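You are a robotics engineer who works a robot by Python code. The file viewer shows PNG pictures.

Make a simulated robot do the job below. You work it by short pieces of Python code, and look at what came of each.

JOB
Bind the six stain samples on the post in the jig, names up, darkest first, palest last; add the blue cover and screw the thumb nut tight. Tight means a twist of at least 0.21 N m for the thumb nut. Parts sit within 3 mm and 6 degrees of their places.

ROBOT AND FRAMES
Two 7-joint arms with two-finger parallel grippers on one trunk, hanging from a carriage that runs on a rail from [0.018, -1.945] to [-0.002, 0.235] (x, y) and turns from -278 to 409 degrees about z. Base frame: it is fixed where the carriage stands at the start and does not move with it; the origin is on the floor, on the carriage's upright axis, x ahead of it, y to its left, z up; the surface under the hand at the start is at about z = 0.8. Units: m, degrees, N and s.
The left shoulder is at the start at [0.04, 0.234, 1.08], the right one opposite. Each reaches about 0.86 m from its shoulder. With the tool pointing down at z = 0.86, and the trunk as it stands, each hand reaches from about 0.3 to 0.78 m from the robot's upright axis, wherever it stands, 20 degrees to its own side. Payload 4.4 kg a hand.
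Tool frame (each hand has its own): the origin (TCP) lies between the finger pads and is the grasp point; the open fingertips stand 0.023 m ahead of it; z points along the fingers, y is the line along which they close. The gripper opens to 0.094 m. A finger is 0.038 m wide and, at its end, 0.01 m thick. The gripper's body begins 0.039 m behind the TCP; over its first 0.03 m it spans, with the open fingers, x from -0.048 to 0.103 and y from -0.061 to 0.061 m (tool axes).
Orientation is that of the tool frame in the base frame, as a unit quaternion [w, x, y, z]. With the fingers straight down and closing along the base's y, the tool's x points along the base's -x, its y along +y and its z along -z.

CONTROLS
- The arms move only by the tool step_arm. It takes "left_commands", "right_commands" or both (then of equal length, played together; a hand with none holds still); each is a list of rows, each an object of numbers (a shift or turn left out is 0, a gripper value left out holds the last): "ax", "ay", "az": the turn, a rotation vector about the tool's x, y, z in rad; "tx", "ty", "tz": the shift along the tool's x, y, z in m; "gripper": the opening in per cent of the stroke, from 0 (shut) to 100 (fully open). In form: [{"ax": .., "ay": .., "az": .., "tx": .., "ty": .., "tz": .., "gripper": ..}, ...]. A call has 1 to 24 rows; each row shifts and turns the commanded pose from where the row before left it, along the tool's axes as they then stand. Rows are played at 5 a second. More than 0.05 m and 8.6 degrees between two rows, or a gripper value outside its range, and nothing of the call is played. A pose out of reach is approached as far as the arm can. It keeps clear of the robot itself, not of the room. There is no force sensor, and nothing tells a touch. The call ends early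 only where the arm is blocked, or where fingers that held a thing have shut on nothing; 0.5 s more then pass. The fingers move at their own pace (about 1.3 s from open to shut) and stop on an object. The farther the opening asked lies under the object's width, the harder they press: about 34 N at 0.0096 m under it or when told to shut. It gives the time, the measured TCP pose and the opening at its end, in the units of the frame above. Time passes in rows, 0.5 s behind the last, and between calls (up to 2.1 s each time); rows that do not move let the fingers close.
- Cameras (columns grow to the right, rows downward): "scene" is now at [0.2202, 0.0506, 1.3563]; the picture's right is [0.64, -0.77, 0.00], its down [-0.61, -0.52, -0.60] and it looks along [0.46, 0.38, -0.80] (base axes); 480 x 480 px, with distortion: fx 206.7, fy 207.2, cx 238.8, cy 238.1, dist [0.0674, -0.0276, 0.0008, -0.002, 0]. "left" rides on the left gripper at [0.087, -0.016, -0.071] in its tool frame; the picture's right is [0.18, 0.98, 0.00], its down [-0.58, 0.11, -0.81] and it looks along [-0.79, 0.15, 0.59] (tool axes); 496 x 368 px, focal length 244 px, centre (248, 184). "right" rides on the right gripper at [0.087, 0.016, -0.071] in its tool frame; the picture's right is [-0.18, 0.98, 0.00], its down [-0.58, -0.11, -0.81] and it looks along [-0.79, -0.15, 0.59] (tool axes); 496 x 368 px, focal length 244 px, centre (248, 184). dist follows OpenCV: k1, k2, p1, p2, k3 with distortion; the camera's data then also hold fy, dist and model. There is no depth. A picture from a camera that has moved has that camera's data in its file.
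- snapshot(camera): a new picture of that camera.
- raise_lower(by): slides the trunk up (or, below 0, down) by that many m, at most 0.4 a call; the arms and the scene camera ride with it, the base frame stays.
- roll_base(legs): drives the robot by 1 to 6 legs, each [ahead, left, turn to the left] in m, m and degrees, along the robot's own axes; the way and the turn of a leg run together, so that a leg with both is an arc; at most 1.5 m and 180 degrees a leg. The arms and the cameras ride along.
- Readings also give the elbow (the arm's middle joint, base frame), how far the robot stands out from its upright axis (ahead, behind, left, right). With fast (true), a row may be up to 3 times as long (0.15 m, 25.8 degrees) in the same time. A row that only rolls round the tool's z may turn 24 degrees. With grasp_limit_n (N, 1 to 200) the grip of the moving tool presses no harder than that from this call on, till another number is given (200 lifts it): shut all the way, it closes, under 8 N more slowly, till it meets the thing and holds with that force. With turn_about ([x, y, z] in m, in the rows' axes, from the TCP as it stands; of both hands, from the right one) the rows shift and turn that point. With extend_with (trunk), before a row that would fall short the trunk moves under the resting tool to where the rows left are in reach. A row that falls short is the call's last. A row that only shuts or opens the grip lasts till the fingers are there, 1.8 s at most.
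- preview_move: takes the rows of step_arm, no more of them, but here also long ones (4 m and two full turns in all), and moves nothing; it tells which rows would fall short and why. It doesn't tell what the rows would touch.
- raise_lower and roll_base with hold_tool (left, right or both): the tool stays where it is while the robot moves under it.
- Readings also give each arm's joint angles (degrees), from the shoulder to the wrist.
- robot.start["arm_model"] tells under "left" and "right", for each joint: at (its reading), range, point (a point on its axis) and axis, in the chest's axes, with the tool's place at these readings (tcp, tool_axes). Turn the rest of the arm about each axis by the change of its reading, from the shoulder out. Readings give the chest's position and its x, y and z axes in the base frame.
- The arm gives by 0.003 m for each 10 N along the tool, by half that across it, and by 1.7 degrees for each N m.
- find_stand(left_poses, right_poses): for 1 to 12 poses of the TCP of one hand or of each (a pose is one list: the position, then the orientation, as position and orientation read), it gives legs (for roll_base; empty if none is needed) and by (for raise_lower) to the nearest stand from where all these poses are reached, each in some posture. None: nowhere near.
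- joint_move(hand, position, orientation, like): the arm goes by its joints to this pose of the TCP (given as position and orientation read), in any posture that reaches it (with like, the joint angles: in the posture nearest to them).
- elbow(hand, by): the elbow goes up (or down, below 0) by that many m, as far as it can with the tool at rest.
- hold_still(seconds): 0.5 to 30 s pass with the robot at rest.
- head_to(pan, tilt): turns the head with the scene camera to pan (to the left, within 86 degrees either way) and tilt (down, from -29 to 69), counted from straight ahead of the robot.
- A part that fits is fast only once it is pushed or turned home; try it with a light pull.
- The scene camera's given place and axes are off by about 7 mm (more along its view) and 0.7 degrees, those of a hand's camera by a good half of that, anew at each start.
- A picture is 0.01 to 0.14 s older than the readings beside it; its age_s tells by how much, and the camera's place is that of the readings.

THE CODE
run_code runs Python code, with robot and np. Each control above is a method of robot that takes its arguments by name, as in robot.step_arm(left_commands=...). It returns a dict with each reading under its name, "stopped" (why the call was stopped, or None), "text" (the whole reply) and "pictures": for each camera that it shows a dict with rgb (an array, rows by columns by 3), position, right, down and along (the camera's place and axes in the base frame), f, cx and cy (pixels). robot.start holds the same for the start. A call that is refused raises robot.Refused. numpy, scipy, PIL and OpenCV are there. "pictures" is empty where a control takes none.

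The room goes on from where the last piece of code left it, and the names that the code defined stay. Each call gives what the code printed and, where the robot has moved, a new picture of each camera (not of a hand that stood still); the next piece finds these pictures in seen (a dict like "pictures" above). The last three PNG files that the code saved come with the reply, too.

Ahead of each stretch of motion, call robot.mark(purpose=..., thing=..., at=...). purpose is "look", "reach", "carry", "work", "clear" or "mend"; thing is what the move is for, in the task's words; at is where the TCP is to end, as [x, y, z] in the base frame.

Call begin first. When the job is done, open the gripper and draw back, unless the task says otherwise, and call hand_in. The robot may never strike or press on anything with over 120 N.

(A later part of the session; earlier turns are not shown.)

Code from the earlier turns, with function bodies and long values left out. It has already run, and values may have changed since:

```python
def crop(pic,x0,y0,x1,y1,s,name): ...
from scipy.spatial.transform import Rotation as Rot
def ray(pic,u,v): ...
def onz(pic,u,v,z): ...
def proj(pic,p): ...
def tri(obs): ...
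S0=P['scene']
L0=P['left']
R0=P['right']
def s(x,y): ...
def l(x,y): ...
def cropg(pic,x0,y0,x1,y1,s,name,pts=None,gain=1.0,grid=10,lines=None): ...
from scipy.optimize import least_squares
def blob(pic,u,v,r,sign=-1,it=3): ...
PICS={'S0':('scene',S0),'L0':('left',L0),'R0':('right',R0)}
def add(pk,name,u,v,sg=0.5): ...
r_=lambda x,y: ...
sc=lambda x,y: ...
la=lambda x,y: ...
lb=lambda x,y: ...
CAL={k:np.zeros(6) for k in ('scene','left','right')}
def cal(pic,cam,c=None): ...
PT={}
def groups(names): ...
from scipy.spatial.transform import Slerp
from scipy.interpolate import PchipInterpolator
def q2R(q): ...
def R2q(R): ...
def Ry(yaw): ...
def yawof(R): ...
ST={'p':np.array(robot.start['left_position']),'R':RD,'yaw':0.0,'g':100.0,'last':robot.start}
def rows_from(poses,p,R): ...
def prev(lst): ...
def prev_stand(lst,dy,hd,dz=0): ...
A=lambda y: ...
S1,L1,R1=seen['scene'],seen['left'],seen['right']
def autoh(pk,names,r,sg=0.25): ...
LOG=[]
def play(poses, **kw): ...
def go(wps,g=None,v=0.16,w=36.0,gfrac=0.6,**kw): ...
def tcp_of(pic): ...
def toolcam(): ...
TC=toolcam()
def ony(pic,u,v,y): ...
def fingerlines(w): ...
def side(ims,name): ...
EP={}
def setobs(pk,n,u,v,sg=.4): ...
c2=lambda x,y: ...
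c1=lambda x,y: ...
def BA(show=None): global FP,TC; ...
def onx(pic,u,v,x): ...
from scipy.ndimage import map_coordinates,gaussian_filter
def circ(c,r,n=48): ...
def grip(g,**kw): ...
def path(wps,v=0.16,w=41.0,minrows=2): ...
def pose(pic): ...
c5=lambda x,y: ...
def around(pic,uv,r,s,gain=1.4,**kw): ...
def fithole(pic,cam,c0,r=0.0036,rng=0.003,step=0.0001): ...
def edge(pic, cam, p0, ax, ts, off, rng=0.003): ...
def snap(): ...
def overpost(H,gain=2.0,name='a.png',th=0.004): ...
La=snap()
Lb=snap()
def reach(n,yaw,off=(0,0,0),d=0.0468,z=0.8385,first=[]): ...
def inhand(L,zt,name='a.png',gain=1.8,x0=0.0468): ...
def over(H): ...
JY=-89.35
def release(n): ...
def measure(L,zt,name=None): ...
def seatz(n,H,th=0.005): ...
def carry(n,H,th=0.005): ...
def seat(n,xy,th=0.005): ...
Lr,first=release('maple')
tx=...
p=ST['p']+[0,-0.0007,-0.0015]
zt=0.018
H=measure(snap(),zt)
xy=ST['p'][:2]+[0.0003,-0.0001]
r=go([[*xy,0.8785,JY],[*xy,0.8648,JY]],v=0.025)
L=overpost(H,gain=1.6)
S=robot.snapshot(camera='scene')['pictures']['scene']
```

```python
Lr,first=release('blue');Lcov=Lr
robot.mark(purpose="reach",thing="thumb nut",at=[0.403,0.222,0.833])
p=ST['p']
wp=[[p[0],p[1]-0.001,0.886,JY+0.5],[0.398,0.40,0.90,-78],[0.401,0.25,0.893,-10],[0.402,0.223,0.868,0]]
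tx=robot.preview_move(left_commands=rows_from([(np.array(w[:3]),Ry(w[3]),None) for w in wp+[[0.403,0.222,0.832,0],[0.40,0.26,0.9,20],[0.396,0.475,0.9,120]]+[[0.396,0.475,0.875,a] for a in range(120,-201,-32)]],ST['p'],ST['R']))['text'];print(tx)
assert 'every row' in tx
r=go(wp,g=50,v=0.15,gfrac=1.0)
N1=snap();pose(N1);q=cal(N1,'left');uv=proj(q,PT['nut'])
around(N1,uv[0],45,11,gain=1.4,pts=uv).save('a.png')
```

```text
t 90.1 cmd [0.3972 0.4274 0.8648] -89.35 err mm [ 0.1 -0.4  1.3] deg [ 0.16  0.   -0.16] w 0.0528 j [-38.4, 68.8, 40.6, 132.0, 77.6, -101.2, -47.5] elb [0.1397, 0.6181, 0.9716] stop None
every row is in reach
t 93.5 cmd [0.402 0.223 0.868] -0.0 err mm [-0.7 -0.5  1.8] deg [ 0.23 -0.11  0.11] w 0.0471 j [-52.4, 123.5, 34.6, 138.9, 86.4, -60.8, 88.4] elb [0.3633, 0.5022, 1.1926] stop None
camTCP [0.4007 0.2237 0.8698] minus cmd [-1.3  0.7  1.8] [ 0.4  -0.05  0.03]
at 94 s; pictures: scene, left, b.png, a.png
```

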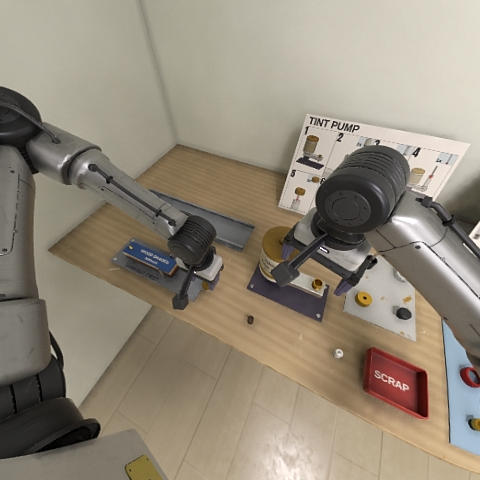

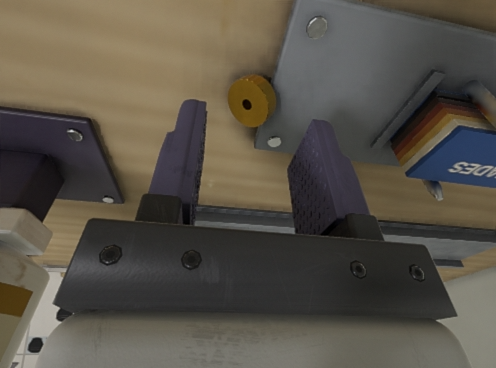

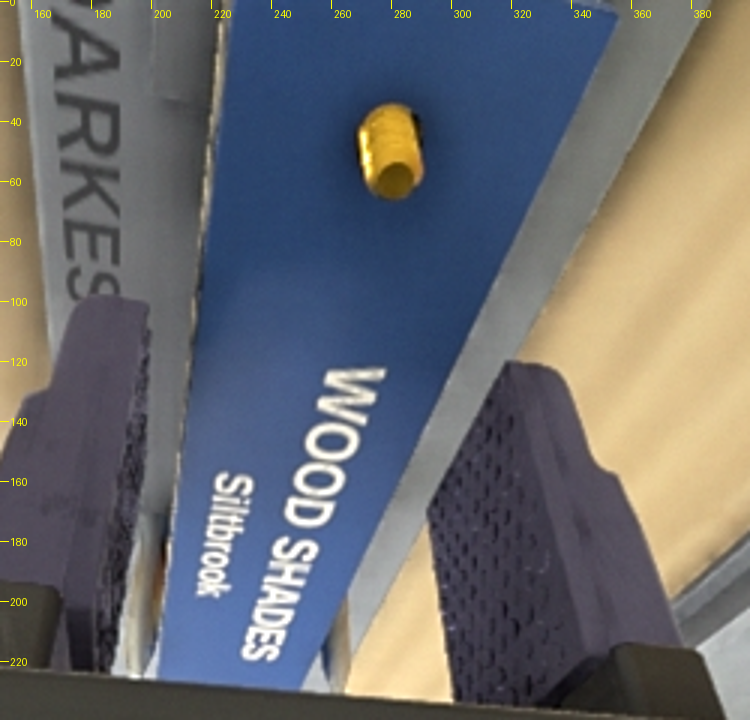

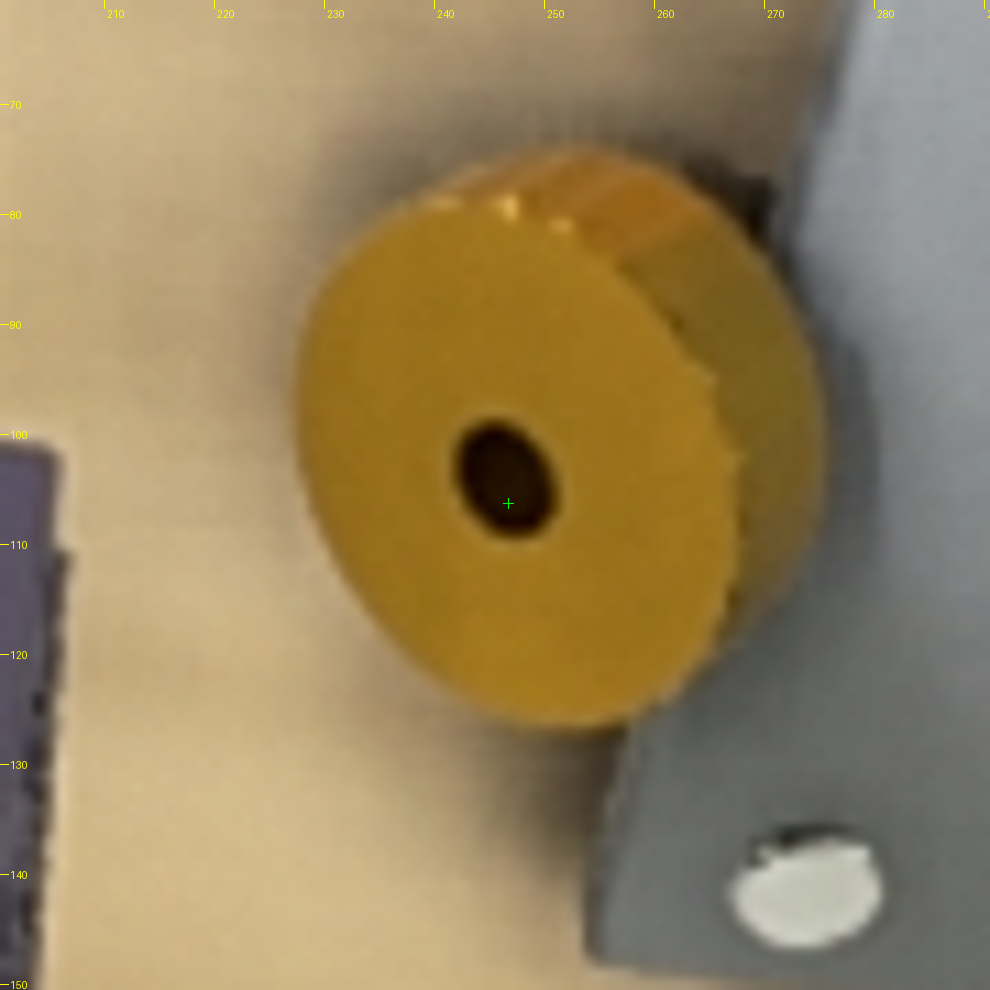

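```python
PICS['N1']=('left',N1)
n1=lambda x,y:(x/11+200.5,y/11+60.5)
setobs('N1','nut',*n1(505,479),.3);setobs('N1','scr3',*n1(806,897),.6)
print(proj(cal(N1,'left'),[PT['scr3'],PT['scr4'],PT['pinA']]))
top=[n1(*p) for p in [(297,410),(310,310),(345,250),(400,210),(450,202),(510,208),(562,225),(620,260),(675,322),(712,380),(738,460),(742,530),(735,600),(715,660),(670,700),(620,724),(570,729),(500,717),(430,677),(365,608),(320,525)]]
bot=[n1(*p) for p in [(530,152),(590,146),(660,162),(720,198),(770,250),(805,320),(825,400),(826,470),(812,545)]]
top0=[la(*p) for p in[(113,0),(150,70),(200,135),(240,166),(257,140),(245,80),(215,0)]];bot0=[la(*p) for p in[(310,0),(335,60),(345,120),(338,157)]]
def ring(c,n,r,N=360):
    n=np.asarray(n,float);a=np.cross(n,[1,0,0.01]);a/=np.linalg.norm(a);b=np.cross(n,a);t=np.linspace(0,2*np.pi,N+1)
    return c+r*(np.cos(t)[:,None]*a+np.sin(t)[:,None]*b)
def dist(cam,c,n,r,pts):
    cnt=proj(cam,ring(c,n,r,240));out=[]
    A=cnt[:-1];D=np.diff(cnt,axis=0)
    for p in pts:
        t=np.clip(((p-A)*D).sum(1)/(D*D).sum(1),0,1);e=p-(A+t[:,None]*D);i=(e*e).sum(1).argmin();out.append((D[i,0]*e[i,1]-D[i,1]*e[i,0])/np.linalg.norm(D[i]))
    return out
qN=cal(N1,'left');q0=cal(L0,'left',CAL['left']+EP['L0']);qs=cal(S0,'scene',CAL['scene']+EP['S0'])
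def unp(x):
    n=np.array([x[3],x[4],1]);return x[:3],n/np.linalg.norm(n),x[5],x[6]
def rs(x):
    c,n,r,h=unp(x)
    return np.r_[dist(qN,c,n,r,np.array(top)),dist(qN,c-h*n,n,r,np.array(bot)),dist(q0,c,n,r,np.array(top0)),dist(q0,c-h*n,n,r,np.array(bot0)),2*(proj(qN,c)[0]-n1(505,479)),proj(q0,c)[0]-la(160,25),proj(qs,c)[0]-sc(1034,795)]
so=least_squares(rs,[0.402,0.222,0.817,0,-0.35,0.014,0.01],x_scale=[1e-3]*3+[.05,.05,1e-3,1e-3],diff_step=1e-5)
c,n,rr,hh=unp(so.x);print(c,n,np.degrees(np.arccos(n[2])),rr,hh,np.round(so.fun,1))
print('lowest',ring(c-hh*n,n,rr)[:,2].min(),'highest bottom',ring(c-hh*n,n,rr)[:,2].max())
print('plate edge',[onz(qN,*n1(*p),0.808) for p in[(855,0),(795,230),(630,740),(603,960)]])
ims=[]
for L_ in(N1,Lb,L0):
    q=cal(L_,'left');ims.append(around(L_,proj(q,c)[0],35,7,lines=[proj(q,ring(c,n,rr)),proj(q,ring(c-hh*n,n,rr))]))
side(ims,'a.png')
cropg(N1,360,60,496,210,7,'b.png',gain=1.5)
```

```text
[[273.4298 142.1725]
 [316.9007  29.1078]
 [437.5153 199.1867]]
[0.403  0.2218 0.815 ] [-0.0698 -0.5738  0.816 ] 35.30869573862055 0.014398989202380917 0.010093477798960354 [-0.4 -0.   0.1  0.2 -0.2 -0.3 -0.1  0.1  0.   0.3  0.2 -0.1  0.2  0.8  0.2  0.1 -0.1 -0.1 -0.2 -0.3 -0.3 -0.2 -0.1  0.2  0.4  0.4 -0.1 -0.4 -0.7 -0.4 -0.3
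 -0.1  0.   0.4 -0.3 -0.2  0.5  0.3  0.2 -0.3  0.6  0.7  0.1  1.  -0.5 -0.1  0.4]
lowest 0.7984253325940905 highest bottom 0.8150700308406492
plate edge [array([0.3779, 0.2343, 0.808 ]), array([0.3902, 0.2347, 0.808 ]), array([0.4254, 0.234 , 0.808 ]), array([0.4448, 0.2365, 0.808 ])]
at 94 s; pictures: a.png, b.png
```

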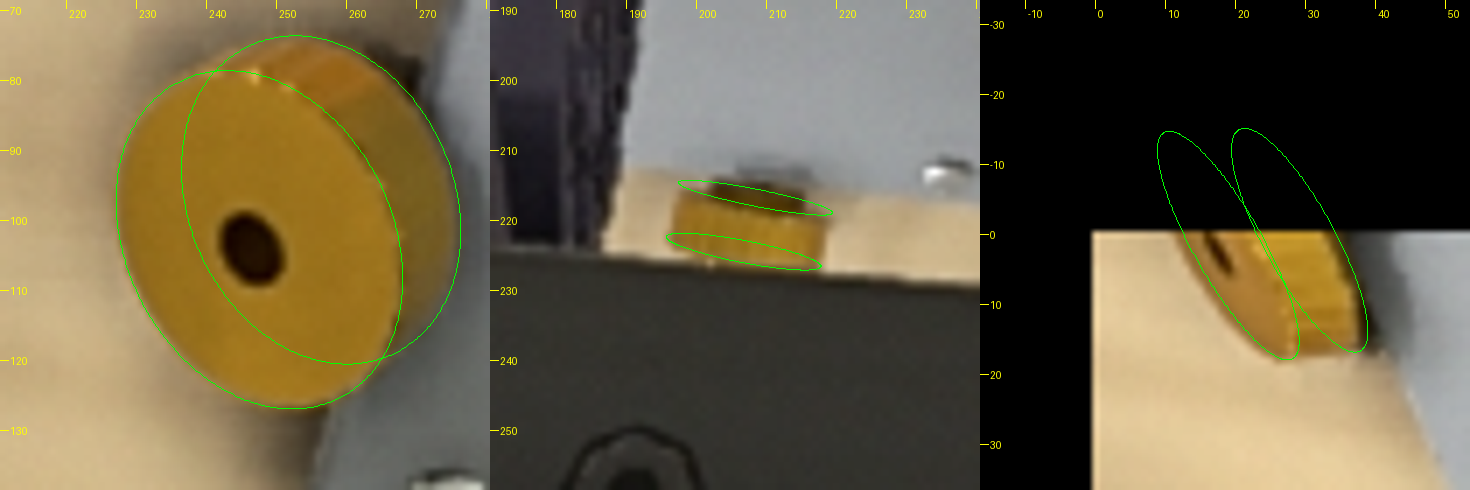

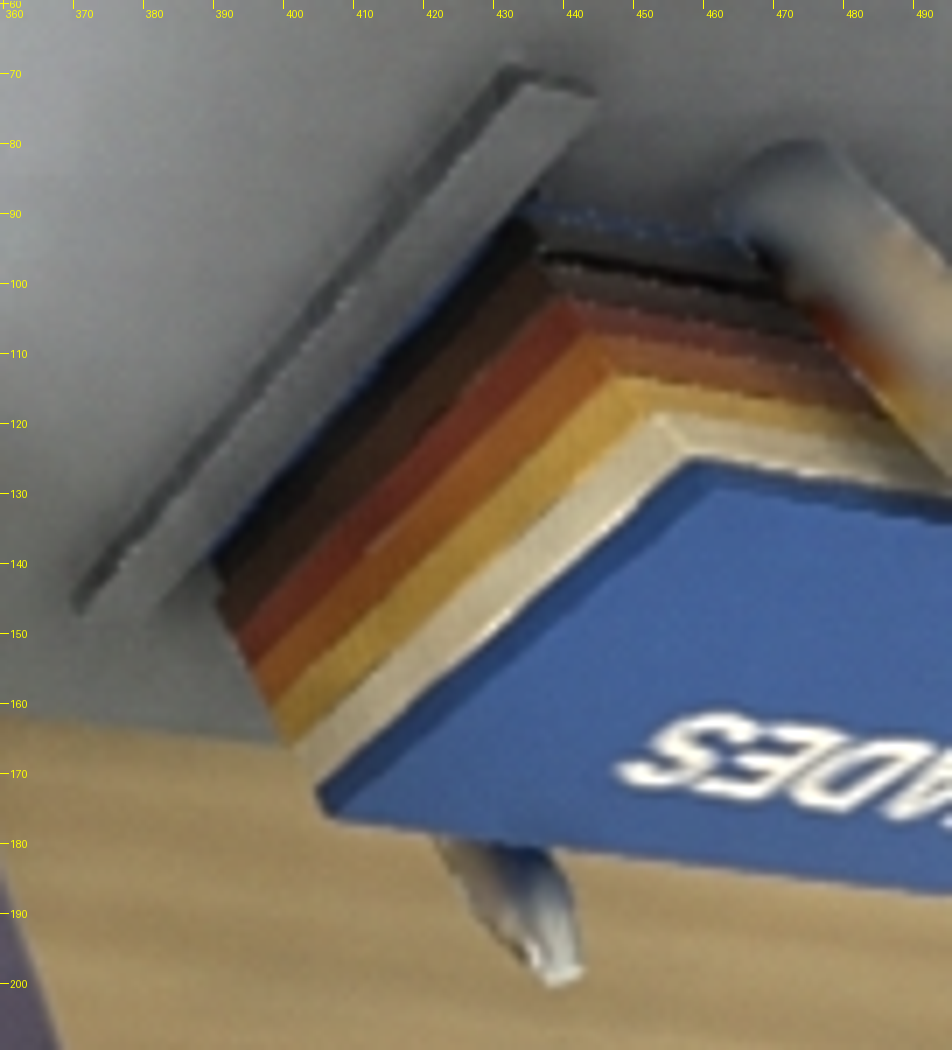

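```python
print('knob',tri([(cal(R0,'right'),263,180),(cal(R1,'right'),326,164)]))
kz=tri([(cal(R0,'right'),263,180),(cal(R1,'right'),326,164)])[0][2]
print([onz(cal(R0,'right'),*p,kz-0.008) for p in[(203,160),(324,150),(262,111)]])
NC,NN=c.copy(),n.copy()
def Rnut(n):
    z=-np.asarray(n);y=np.cross(z,[0,0,1]);y/=np.linalg.norm(y)
    if y[0]<0:y=-y
    return Rot.from_matrix(np.stack([np.cross(y,z),y,z],1))
RN=Rnut(NN);print(RN.as_matrix())
pg=NC+NN*(0.023-0.005);pre=pg+NN*0.025
print(pg,pre,'wrist',pg+NN*0.162,pre+NN*0.162)
def pathR(wps,v=0.15,w=41.0,minrows=2):
    Ps=np.array([ST['p']]+[x[0] for x in wps],float);Rs=Rot.concatenate([ST['R']]+[x[1] for x in wps])
    dur=lambda P_,R_:np.maximum(np.linalg.norm(np.diff(P_,axis=0),axis=1)/v,np.degrees((R_[:-1].inv()*R_[1:]).magnitude())/w)+1e-9
    T=np.r_[0,np.cumsum(dur(Ps,Rs))];f=PchipInterpolator(T,Ps,axis=0);g=Slerp(T,Rs)
    tt=np.linspace(0,T[-1],600);S=np.r_[0,np.cumsum(dur(f(tt),g(tt)))];n=minrows
    while True:
        sp=np.minimum(1,np.minimum(np.arange(n)+1,n-np.arange(n))/2.5)
        if sp.sum()*0.2>=S[-1]:break
        n+=1
    t=np.clip(np.interp(np.cumsum(sp)/sp.sum()*S[-1],S,tt),0,T[-1])
    return [(f(x),g(x),None) for x in t]
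def playR(poses,**kw):
    for i in range(0,len(poses),24):
        ch=poses[i:i+24]
        r=robot.step_arm(left_commands=rows_from(ch,ST['p'],ST['R']),**kw)
        ST.update(p=np.array(ch[-1][0],float),R=ch[-1][1],yaw=yawof(ch[-1][1]),last=r)
        gs=[c[2] for c in ch if c[2] is not None]
        if gs:ST['g']=gs[-1]
        Rm=q2R(r['left_orientation'])
        print('t',r['t'],'cmd',ST['p'],round(ST['yaw'],2),'err mm',np.round((np.array(r['left_position'])-ST['p'])*1e3,1),'deg',np.round(np.degrees((Rm*ST['R'].inv()).as_rotvec()),2),'w',r['left_grip_width'],'j',r['left_joint angles'],'elb',r['left_elbow'],'stop',r['stopped'])
        LOG.append((ST['p'].copy(),ST['yaw'],r))
        if r['stopped']:
            print(r['text']);raise RuntimeError('stopped')
    return r
PS=pathR([(pre,RN)]);print(len(PS))
print(robot.preview_move(left_commands=rows_from(PS+[(pg,RN,None)],ST['p'],ST['R']))['text'])
side([cropg(Lb,185,200,235,235,14,None,gain=1.8),cropg(La,185,200,235,235,14,None,gain=1.8)],'a.png')
cropg(N1,235,60,295,120,14,'b.png',gain=3)
print('dispenser base',[onz(qN,*p,0.806) for p in[(92,119),(124,202)]])
```

```text
knob (array([0.5059, 0.0599, 1.0016]), [np.float64(0.0008204651756763827), np.float64(0.0008204651756765471)])
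[array([0.4849, 0.0183, 0.9936]), array([0.4905, 0.1065, 0.9936]), array([0.4494, 0.0679, 0.9936])]
[[ 0.0986  0.9927  0.0698]
 [ 0.8101 -0.1208  0.5738]
 [ 0.578   0.     -0.816 ]]
[0.4018 0.2115 0.8297] [0.4    0.1972 0.8501] wrist [0.3905 0.1186 0.9619] [0.3887 0.1042 0.9823]
14
left hand would fall short: row 15 (row 15: joint 1, 2 at its end (1 is at the shoulder); short by 0.026 m and 0.0 degrees; another posture of the arm reaches the last pose; with extend_with the robot looks for a place from which the rows are in reach)
dispenser base [array([0.4399, 0.1236, 0.806 ]), array([0.5467, 0.1226, 0.806 ])]
at 94 s; pictures: scene, a.png, b.png
```

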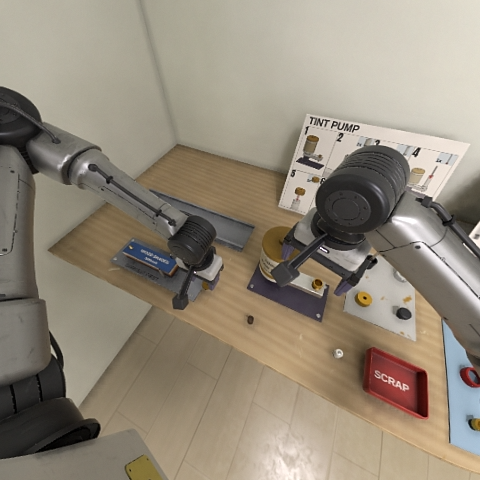

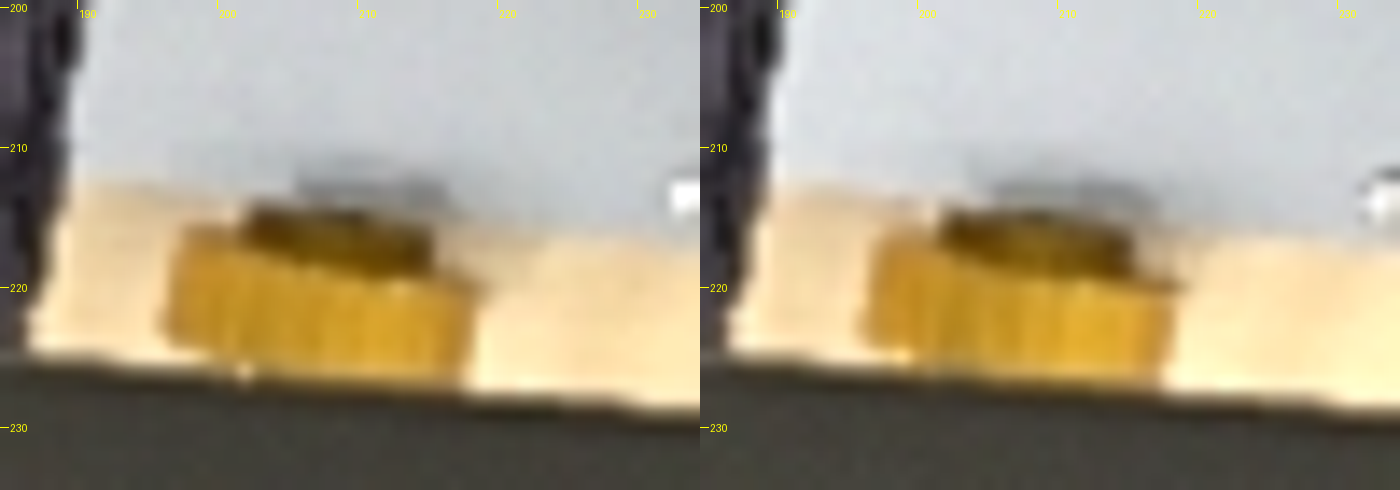

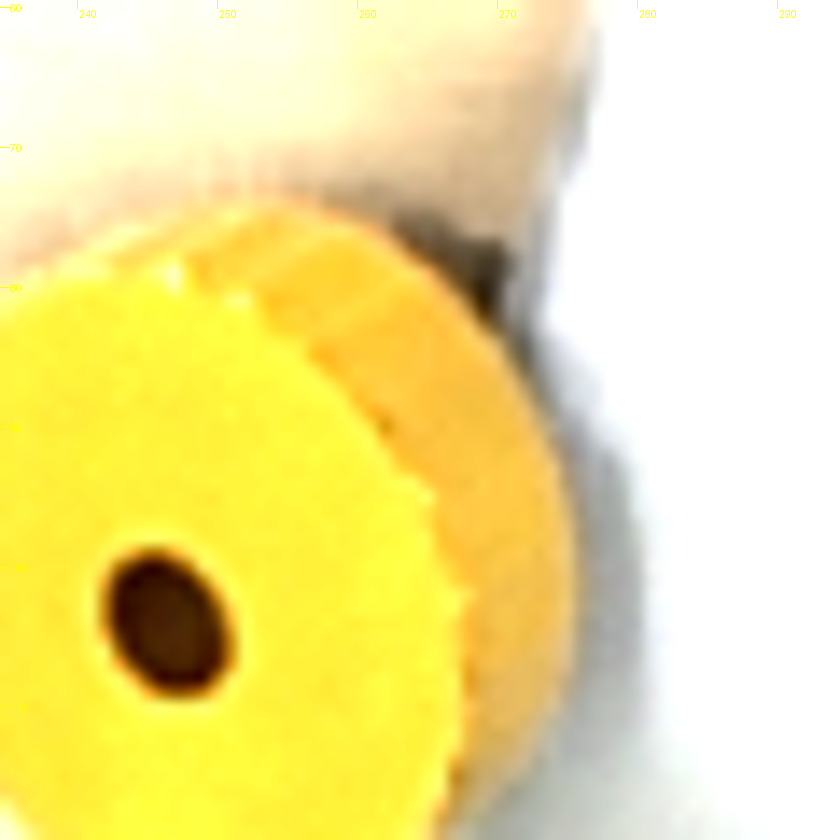

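```python
robot.mark(purpose="reach",thing="thumb nut",at=[0.404,0.221,0.834])
r=go([[0.4040,0.2212,0.8335,0]],v=0.08)
N2=snap();pose(N2);q=cal(N2,'left')
cropg(N2,170,70,370,220,6,'a.png',gain=1.5,grid=20,lines=[proj(q,ring(NC,NN,rr)),proj(q,ring(NC-hh*NN,NN,rr))])
```

```text
t 94.8 cmd [0.404  0.2212 0.8335] 0.0 err mm [0.4 0.3 2.5] deg [ 0.23 -0.11 -0.23] w 0.0471 j [-55.8, 127.7, 30.4, 137.0, 81.2, -54.5, 91.5] elb [0.3807, 0.4781, 1.1893] stop None
camTCP [0.4037 0.221  0.837 ] minus cmd [-0.3 -0.2  3.5] [ 0.31 -0.08 -0.17]
at 95 s; pictures: scene, left, a.png
```

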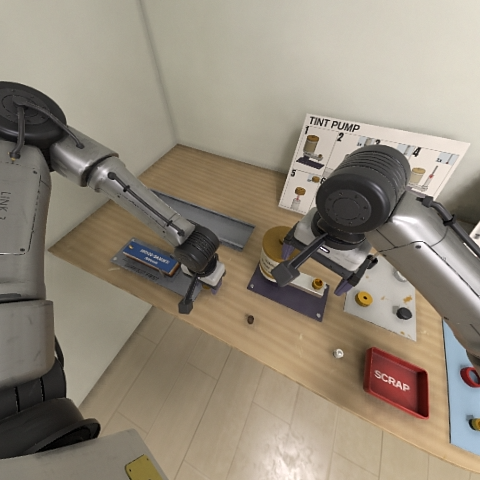

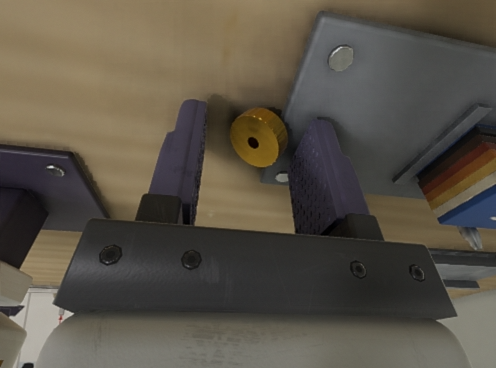

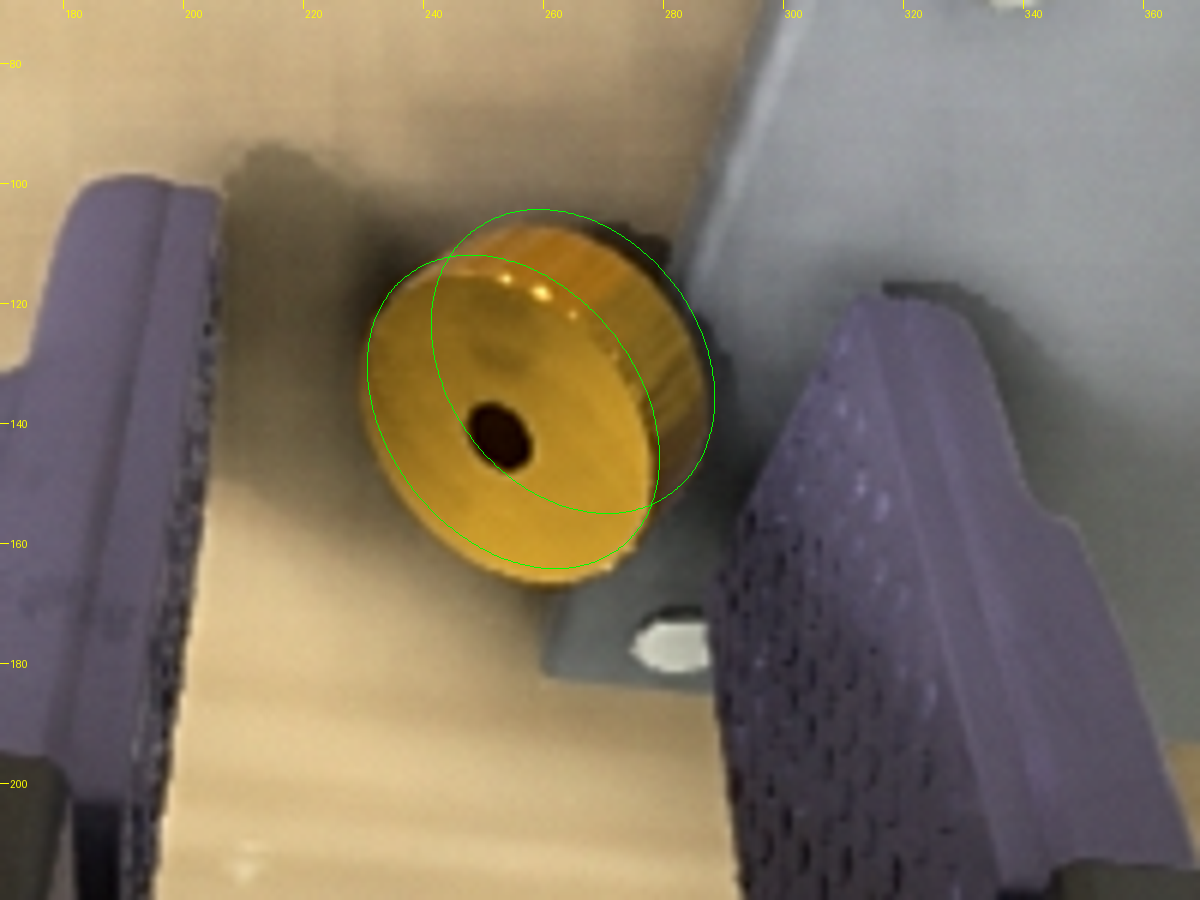

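```python
PICS['N2']=('left',N2)
setobs('N2','nut',499/6+169.5,437/6+69.5,.3)
setobs('N2','scr4',*blob(N2,341,58,17,sign=1),.6);setobs('N1','scr4',*blob(N1,317,28,15,sign=1),.6)
BA(('nut','scr','ptop'))
for k in('N1','N2'):
    q=cal(PICS[k][1],'left',CAL['left']+EP[k]);print(k,tcp_of(PICS[k][1])[0]+q['position']-cal(PICS[k][1],'left')['position'])
# table height from the wood grain between two views
def warp(pic,q,z,xs,ys):
    X,Y=np.meshgrid(xs,ys);uv=proj(q,np.stack([X.ravel(),Y.ravel(),np.full(X.size,z)],1))
    a=np.log(np.asarray(pic['rgb']).astype(float).sum(2)+1)
    w=map_coordinates(a,[uv[:,1],uv[:,0]],order=1).reshape(X.shape)
    return gaussian_filter(w,2)-gaussian_filter(w,8)
qq={k:cal(PICS[k][1],'left',CAL['left']+EP[k]) for k in('N1','N2','L0','L1')}
xs=np.arange(0.455,0.505,0.0005);ys=np.arange(0.20,0.235,0.0005)
for a,b in(('N2','L1'),('N1','L1')):
    print(a,b,[(round(z,3),round(np.corrcoef(warp(PICS[a][1],qq[a],z,xs,ys).ravel(),warp(PICS[b][1],qq[b],z,xs,ys).ravel())[0,1],2)) for z in np.arange(0.796,0.807,0.001).tolist()])
```

```text
scene [-0.14   -0.6389 -0.3852] [ 0.0017 -0.0005 -0.0064] sd [0.2307 0.2024 0.1416] [0.0023 0.0027 0.002 ]
left [-0.0679  0.5705 -0.0272] [-0.0036 -0.0009  0.0027] sd [0.0916 0.0982 0.0844] [0.0003 0.0006 0.0006]
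right [ 0.0161 -0.1999 -0.1254] [-0.0031 -0.0015  0.0001] sd [0.2156 0.1951 0.2034] [0.0015 0.0016 0.0018]
nut [0.4029 0.2213 0.8165] [0.0005 0.0003 0.001 ]
ptop [0.3959 0.4749 0.8563] [0.0003 0.0005 0.001 ]
scr1 [0.4338 0.5222 0.8084] [0.0009 0.0008 0.001 ]
scr2 [0.3577 0.5215 0.8084] [0.0006 0.0007 0.001 ]
scr3 [0.4361 0.248  0.8085] [0.0006 0.0005 0.001 ]
scr4 [0.3571 0.245  0.8083] [0.0005 0.0004 0.001 ]
FP [0.0185 0.0011 0.0223] cost 42.41560972023157 [('L0', 'c_blue3', array([-0.7,  0.9])), ('L1', 'c_maple3', array([-0.5,  0.9])), ('L5', 'scr4', array([-1.1,  0.3])), ('S0', 'scr4', array([0.3, 1.1]))]
N1 [0.4011 0.2237 0.8701]
N2 [0.4037 0.2212 0.8366]
N2 L1 [(0.796, np.float64(0.07)), (0.797, np.float64(0.22)), (0.798, np.float64(0.41)), (0.799, np.float64(0.61)), (0.8, np.float64(0.76)), (0.801, np.float64(0.8)), (0.802, np.float64(0.71)), (0.803, np.float64(0.51)), (0.804, np.float64(0.23)), (0.805, np.float64(-0.05)), (0.806, np.float64(-0.27)), (0.807, np.float64(-0.41))]
N1 L1 [(0.796, np.float64(0.43)), (0.797, np.float64(0.57)), (0.798, np.float64(0.71)), (0.799, np.float64(0.83)), (0.8, np.float64(0.9)), (0.801, np.float64(0.88)), (0.802, np.float64(0.8)), (0.803, np.float64(0.66)), (0.804, np.float64(0.47)), (0.805, np.float64(0.25)), (0.806, np.float64(0.03)), (0.807, np.float64(-0.16))]
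at 95 s; pictures: none, as the robot has not moved
```

```python
robot.mark(purpose="work",thing="thumb nut",at=[0.404,0.191,0.833])
r=go([[0.4040,0.2175,0.8318,0],[0.4040,0.191,0.8312,0]],v=0.035)
N3=snap();pose(N3)
cropg(N3,170,70,370,220,6,'a.png',gain=1.5,grid=20)
```

```text
t 96.3 cmd [0.404  0.191  0.8312] 0.0 err mm [ 0.6 -1.1  2.1] deg [ 0.23 -0.11 -0.23] w 0.047 j [-59.2, 133.7, 34.0, 135.9, 81.6, -53.1, 96.7] elb [0.4057, 0.4443, 1.1978] stop None
camTCP [0.4042 0.1902 0.8311] minus cmd [ 0.2 -0.8 -0.1] [ 0.33 -0.03 -0.22]
at 96 s; pictures: scene, left, a.png
```

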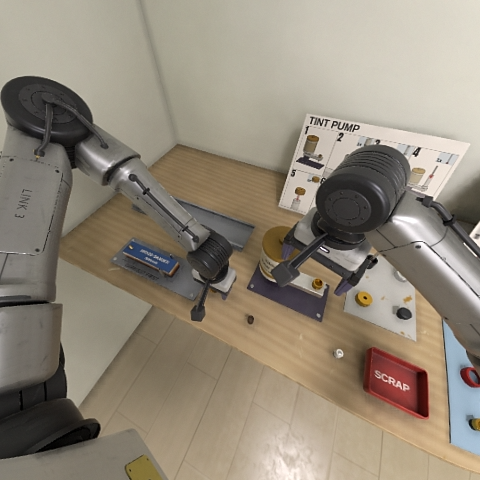

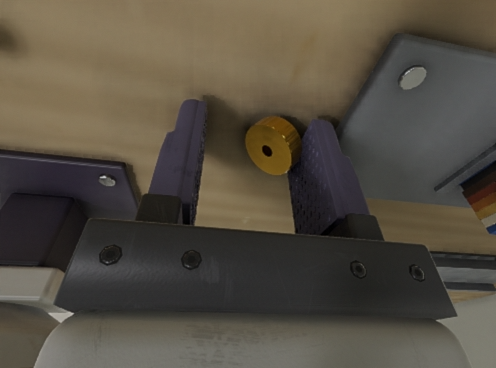

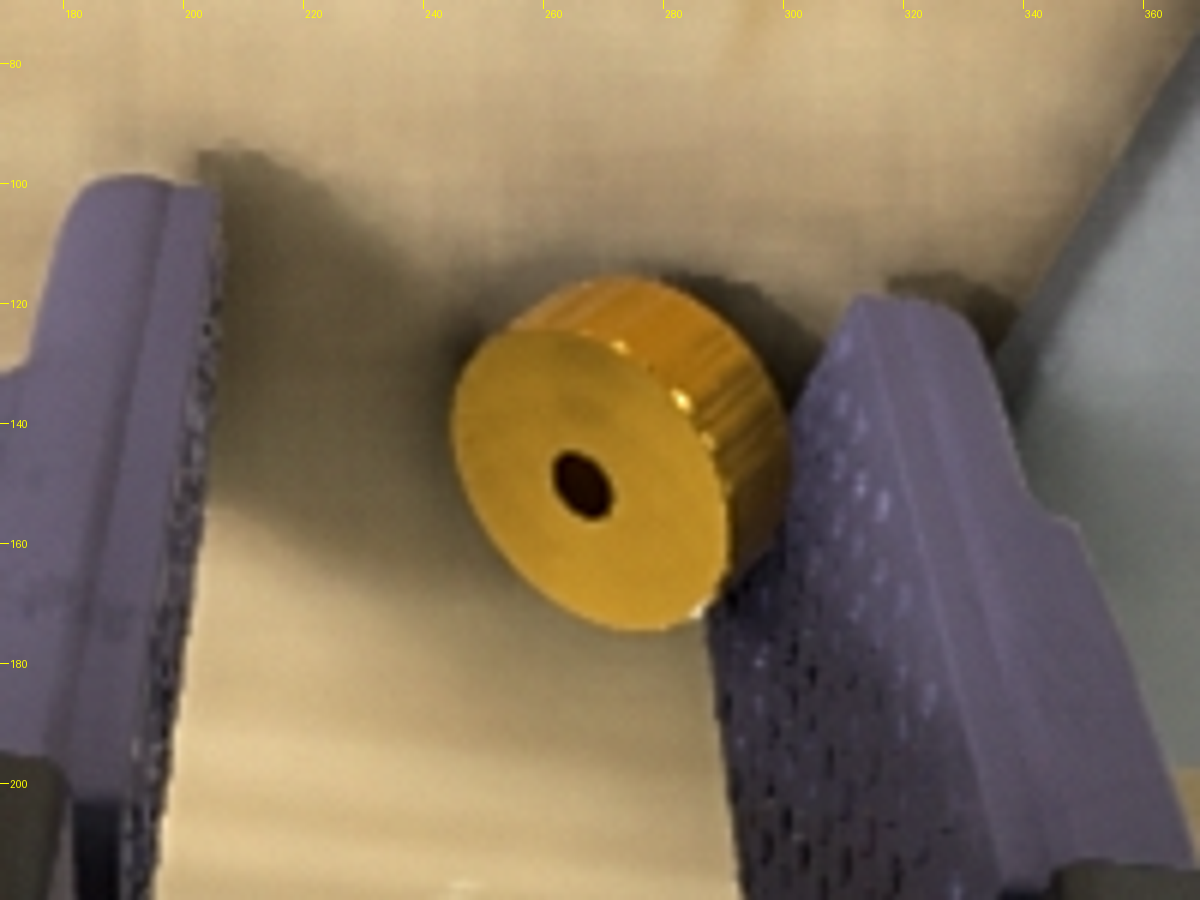

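```python
robot.mark(purpose="reach",thing="thumb nut",at=[0.404,0.206,0.828])
r=go([[0.4040,0.2055,0.8315,0]],v=0.03)
N4=snap();pose(N4)
cropg(N4,170,70,370,220,6,'a.png',gain=1.5,grid=20)
```

```text
t 97.6 cmd [0.404  0.2055 0.8315] 0.0 err mm [-0.7 -0.3  1.3] deg [ 0.23 -0.11 -0.23] w 0.047 j [-57.6, 130.9, 31.9, 136.5, 81.0, -53.4, 94.4] elb [0.3951, 0.4634, 1.1932] stop None
camTCP [0.4035 0.2045 0.8329] minus cmd [-0.5 -1.   1.4] [ 0.37  0.01 -0.09]
at 98 s; pictures: scene, left, a.png
```

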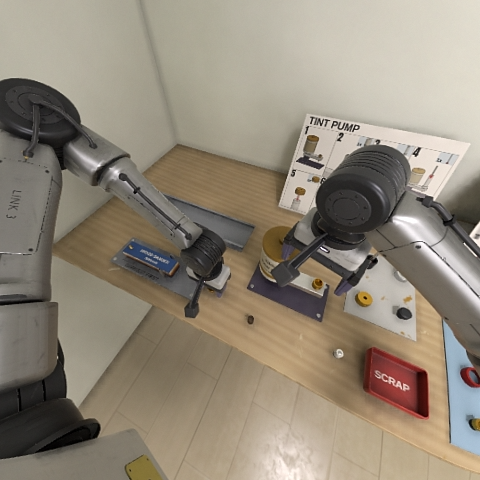

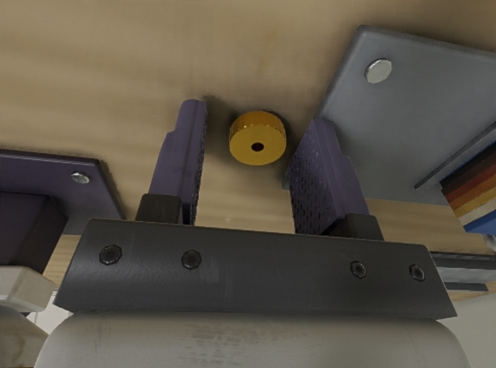

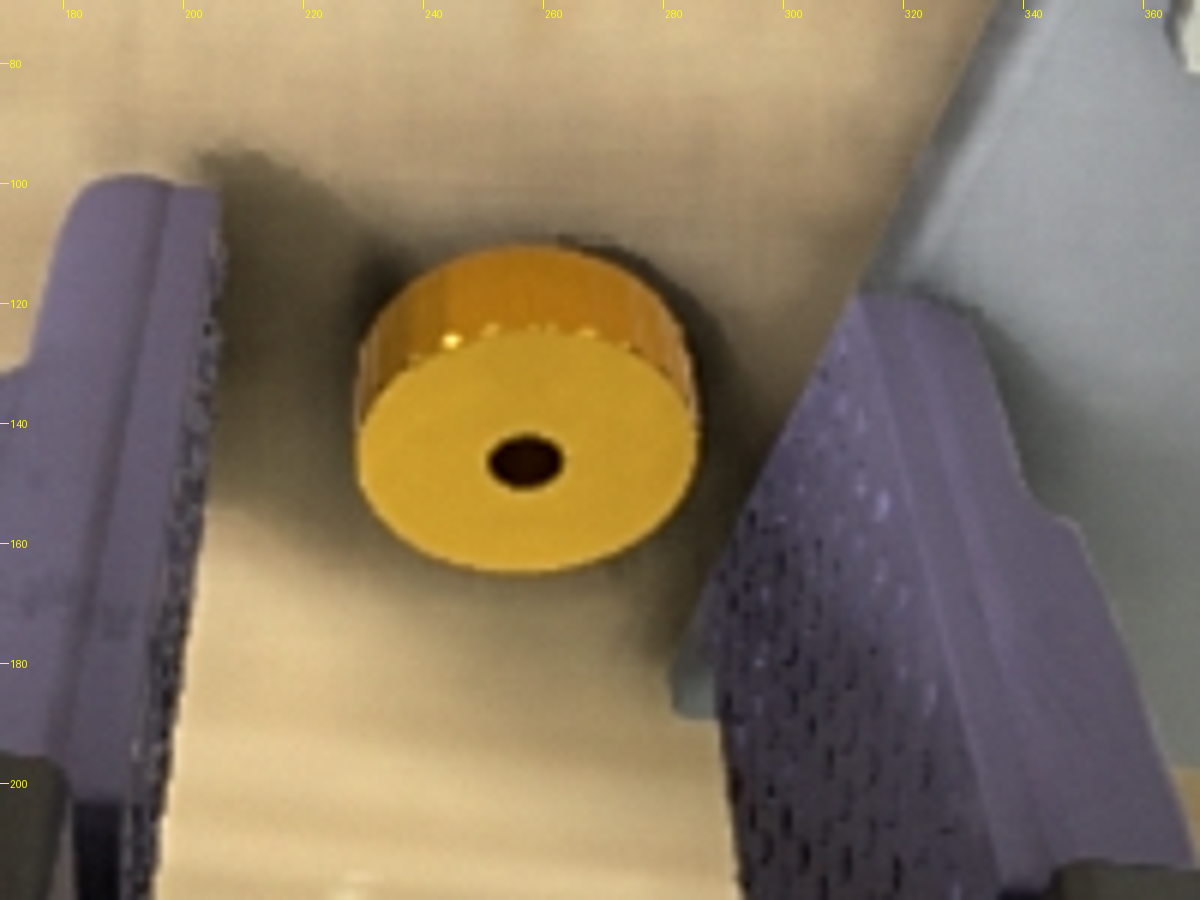

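```python
n6=lambda x,y:(x/6+169.5,y/6+69.5)
top4=np.array([n6(*p) for p in[(355,450),(365,490),(395,530),(450,562),(525,574),(600,562),(660,525),(692,480),(699,440),(640,355),(585,333),(530,327),(452,341),(400,372)]])
bot4=np.array([n6(*p) for p in[(372,325),(410,282),(465,253),(525,244),(590,254),(645,286),(680,335)]])
def fitnut(top,bot,hc,x0,rfix=None):
    def rs(x):
        c,n,r,h=unp(x)
        return np.r_[dist(TC,c,n,r,top),dist(TC,c+h*n,n,r,bot),3*(proj(TC,c)[0]-hc),(r-rfix)/0.00002]
    so=least_squares(rs,x0,x_scale=[1e-3]*3+[.05,.05,1e-3,1e-3],diff_step=1e-5)
    c,n,r,h=unp(so.x);print('c',np.round(c*1e3,2),'tilt',np.round(np.degrees(n[:2]),2),'r,h',round(r*1e3,2),round(h*1e3,2),'rms',round(so.fun.std(),2));return c,n,r,h
for rf in(0.014,0.0143): fitnut(top4,bot4,n6(526,462),[0.001,0.001,0.017,0.01,0.01,0.014,0.01],rf)
PICS['N4']=('left',N4);PICS['N3']=('left',N3)
for L_,uv in((N2,(341,58)),(N3,(412,77)),(N4,(378,71))):
    b=blob(L_,*uv,18,sign=1);print(b,proj(cal(L_,'left'),PT['scr4'])[0])
for z in(0.016,0.017,0.018,0.019):print(onz(TC,*n6(526,462),z))
print('plate edge in tool',onz(TC,*n6(920,180),0.032),onz(TC,*n6(940,190),0.027))
```

```text
c [ 0.99  2.2  17.26] tilt [-0.52  0.39] r,h 14.0 9.95 rms 0.17
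c [-0.8   2.66 19.1 ] tilt [-0.52  0.39] r,h 14.3 10.17 rms 0.17
(np.float64(336.53787606068397), np.float64(50.14481871946515)) [336.5352  49.7659]
(np.float64(412.6100511333282), np.float64(77.45809356635885)) [413.1599  70.6231]
(np.float64(377.2643333422595), np.float64(69.71809977773611)) [377.7408  63.6984]
[0.0022 0.0019 0.016 ]
[0.0012 0.0021 0.017 ]
[0.0003 0.0024 0.018 ]
[-0.0007  0.0026  0.019 ]
plate edge in tool [0.023  0.0297 0.032 ] [0.0256 0.0291 0.027 ]
at 98 s; pictures: none, as the robot has not moved
```

```python
setobs('N2','scr4',340.8,58.2,.8);setobs('N1','scr4',316.8,28.0,.8)
BA(('nut','scr','ptop'))
c4,_,_,_=fitnut(top4,bot4,n6(526,462),[0.001,0.001,0.017,0.01,0.01,0.014,0.01],0.014)
p=ST['p'].copy();p2=p+[-c4[0],0,-0.0036]
r=play([(*p,0,35),(*(p+p2)/2,0,None),(*p2,0,None),(*p2,0,None),(*p2,0,0)],grasp_limit_n=20)
N5=snap();pose(N5)
cropg(N5,205,100,305,190,12,'a.png',gain=1.5,grid=10)
```

```text
scene [-0.1897 -0.6873 -0.3708] [ 0.0021 -0.0012 -0.0059] sd [0.2321 0.2022 0.141 ] [0.0023 0.0027 0.002 ]
left [-0.064   0.6173 -0.0314] [-0.0037 -0.0009  0.0027] sd [0.0912 0.0954 0.084 ] [0.0003 0.0006 0.0006]
right [ 0.0155 -0.1873 -0.1296] [-0.0029 -0.0015  0.0002] sd [0.2154 0.1937 0.2034] [0.0015 0.0016 0.0018]
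nut [0.403  0.2214 0.8164] [0.0005 0.0003 0.001 ]
ptop [0.3959 0.4748 0.8561] [0.0003 0.0004 0.001 ]
scr1 [0.4333 0.522  0.8093] [0.0008 0.0008 0.001 ]
scr2 [0.3575 0.5213 0.8093] [0.0006 0.0007 0.001 ]
scr3 [0.4357 0.2481 0.8093] [0.0006 0.0005 0.0009]
scr4 [0.3592 0.2478 0.8092] [0.0005 0.0004 0.0009]
FP [0.0185 0.0011 0.0223] cost 36.571407262376226 [('L0', 'c_blue3', array([-0.7,  0.9])), ('L0', 'ptop', array([-1. , -0.3])), ('L1', 'c_maple3', array([-0.5,  0.9]))]
c [ 0.98  2.21 17.27] tilt [-0.51  0.42] r,h 14.0 9.95 rms 0.17
t 99.8 cmd [0.403  0.2055 0.8279] 0.0 err mm [-1.2 -1.4  1.5] deg [ 0.11 -0.23 -0.34] w 0.0256 j [-58.3, 131.1, 31.8, 136.5, 80.1, -53.0, 95.0] elb [0.3936, 0.4609, 1.1933] stop None
camTCP [0.4029 0.2057 0.8284] minus cmd [-0.1  0.2  0.5] [ 0.18 -0.1  -0.27]
at 100 s; pictures: scene, left, a.png
```

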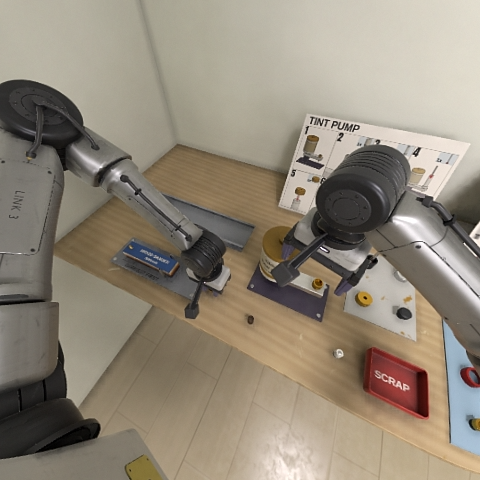

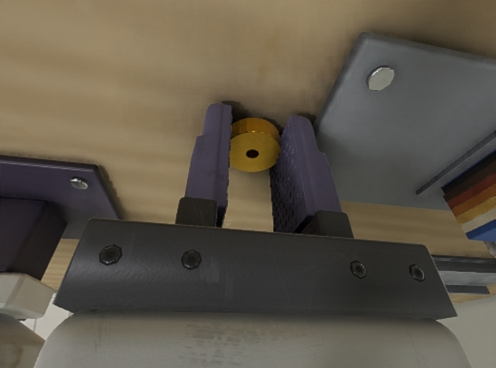

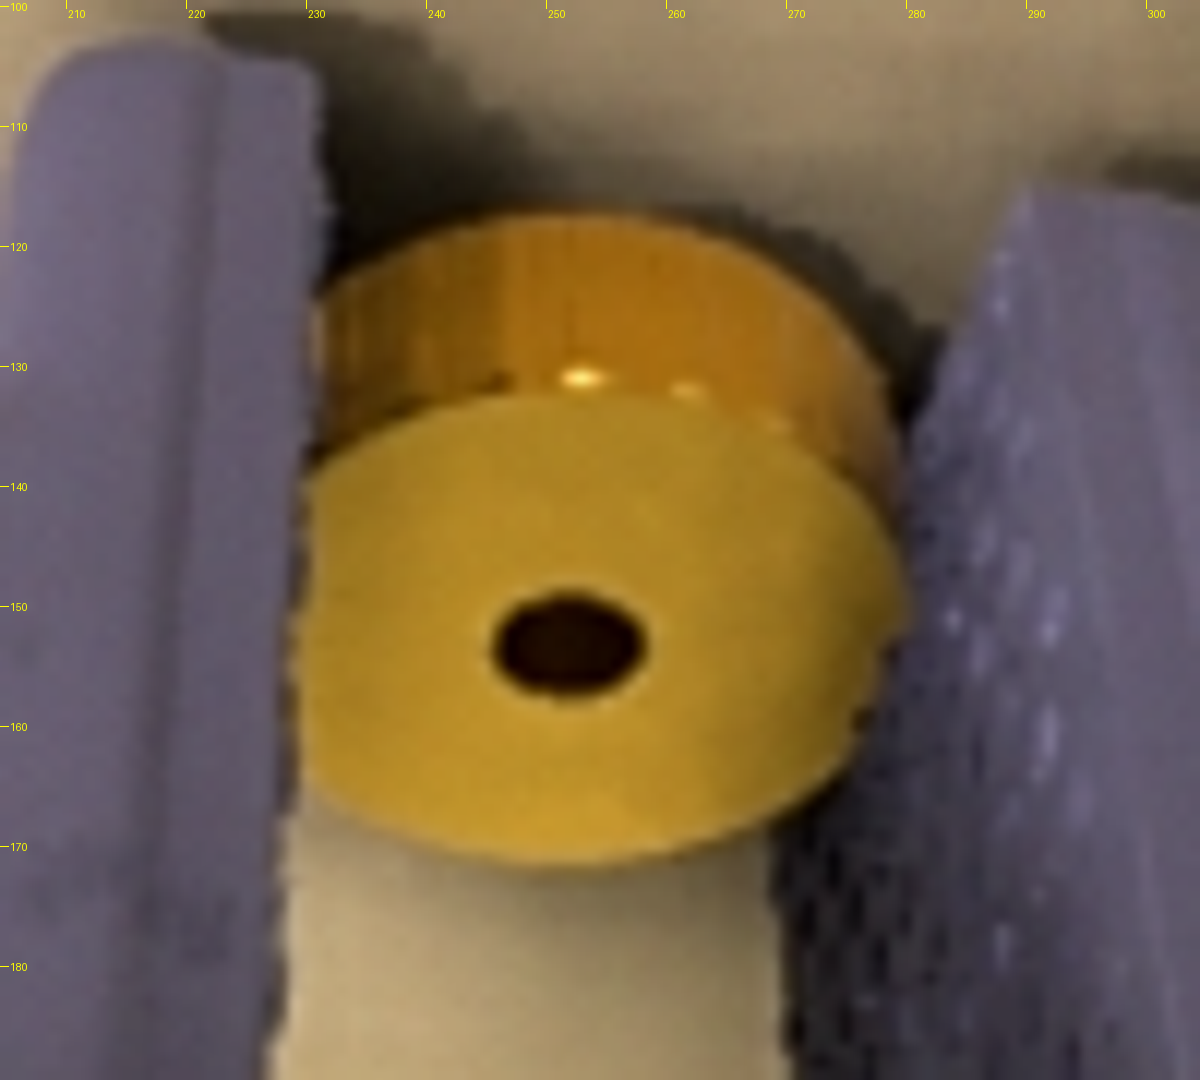

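```python
n12=lambda x,y:(x/12+204.5,y/12+99.5)
top5=np.array([n12(*p) for p in[(320,465),(410,411),(500,388),(583,380),(688,393),(775,428),(850,485),(900,560),(850,760),(770,820),(670,857),(560,868),(450,853),(350,812)]])
bot5=np.array([n12(*p) for p in[(330,285),(400,245),(480,219),(570,210),(660,218),(750,252),(820,305),(880,380)]])
c5_,n5_,_,_=fitnut(top5,bot5,n12(570,646),[0.001,0.001,0.014,0.01,0.01,0.014,0.01],0.014)
NY=125.0;PN=np.array([0.3964,0.4749])
robot.mark(purpose="carry",thing="thumb nut",at=[0.3964,0.4749,0.883])
p=ST['p']
wp=[[p[0],p[1]+0.001,0.85,2],[0.401,0.27,0.902,30],[0.3967,0.46,0.906,NY-8],[*PN,0.897,NY]]
Q=path(wp,0.15,42.5);print(len(Q))
tx=robot.preview_move(left_commands=rows_from([(q[:3],Ry(q[3]),None) for q in Q],ST['p'],ST['R']))['text'];print(tx);assert 'every row' in tx
r=go(wp,v=0.15,w=42.5)
N6=snap();pose(N6);q=cal(N6,'left')
cropg(N6,205,80,305,180,11,'a.png',gain=1.5,grid=10,lines=[proj(q,circ(PT['ptop'],0.002)),proj(q,circ([*PT['ptop'][:2],0.8455],0.0036))])
print(blob(N5,252,153,10),blob(N6,252,153,10))
```

```text
c [-1.7   0.1  14.76] tilt [-1.57  0.55] r,h 14.0 10.37 rms 0.14
17
every row is in reach
t 103.7 cmd [0.3964 0.4749 0.897 ] 125.0 err mm [ 1.1 -2.6  2.3] deg [ 0.1  -0.05 -0.03] w 0.0256 j [-44.2, 66.4, 54.2, 127.8, 80.9, -105.9, 158.3] elb [0.1162, 0.6227, 0.9751] stop None
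camTCP [0.3966 0.4742 0.8983] minus cmd [ 0.2 -0.7  1.3] [ 0.02 -0.16 -0.07]
(np.float64(251.92993093901865), np.float64(153.33525420158583)) (np.float64(251.9740290338366), np.float64(153.35391558076734))
at 104 s; pictures: scene, left, a.png
```

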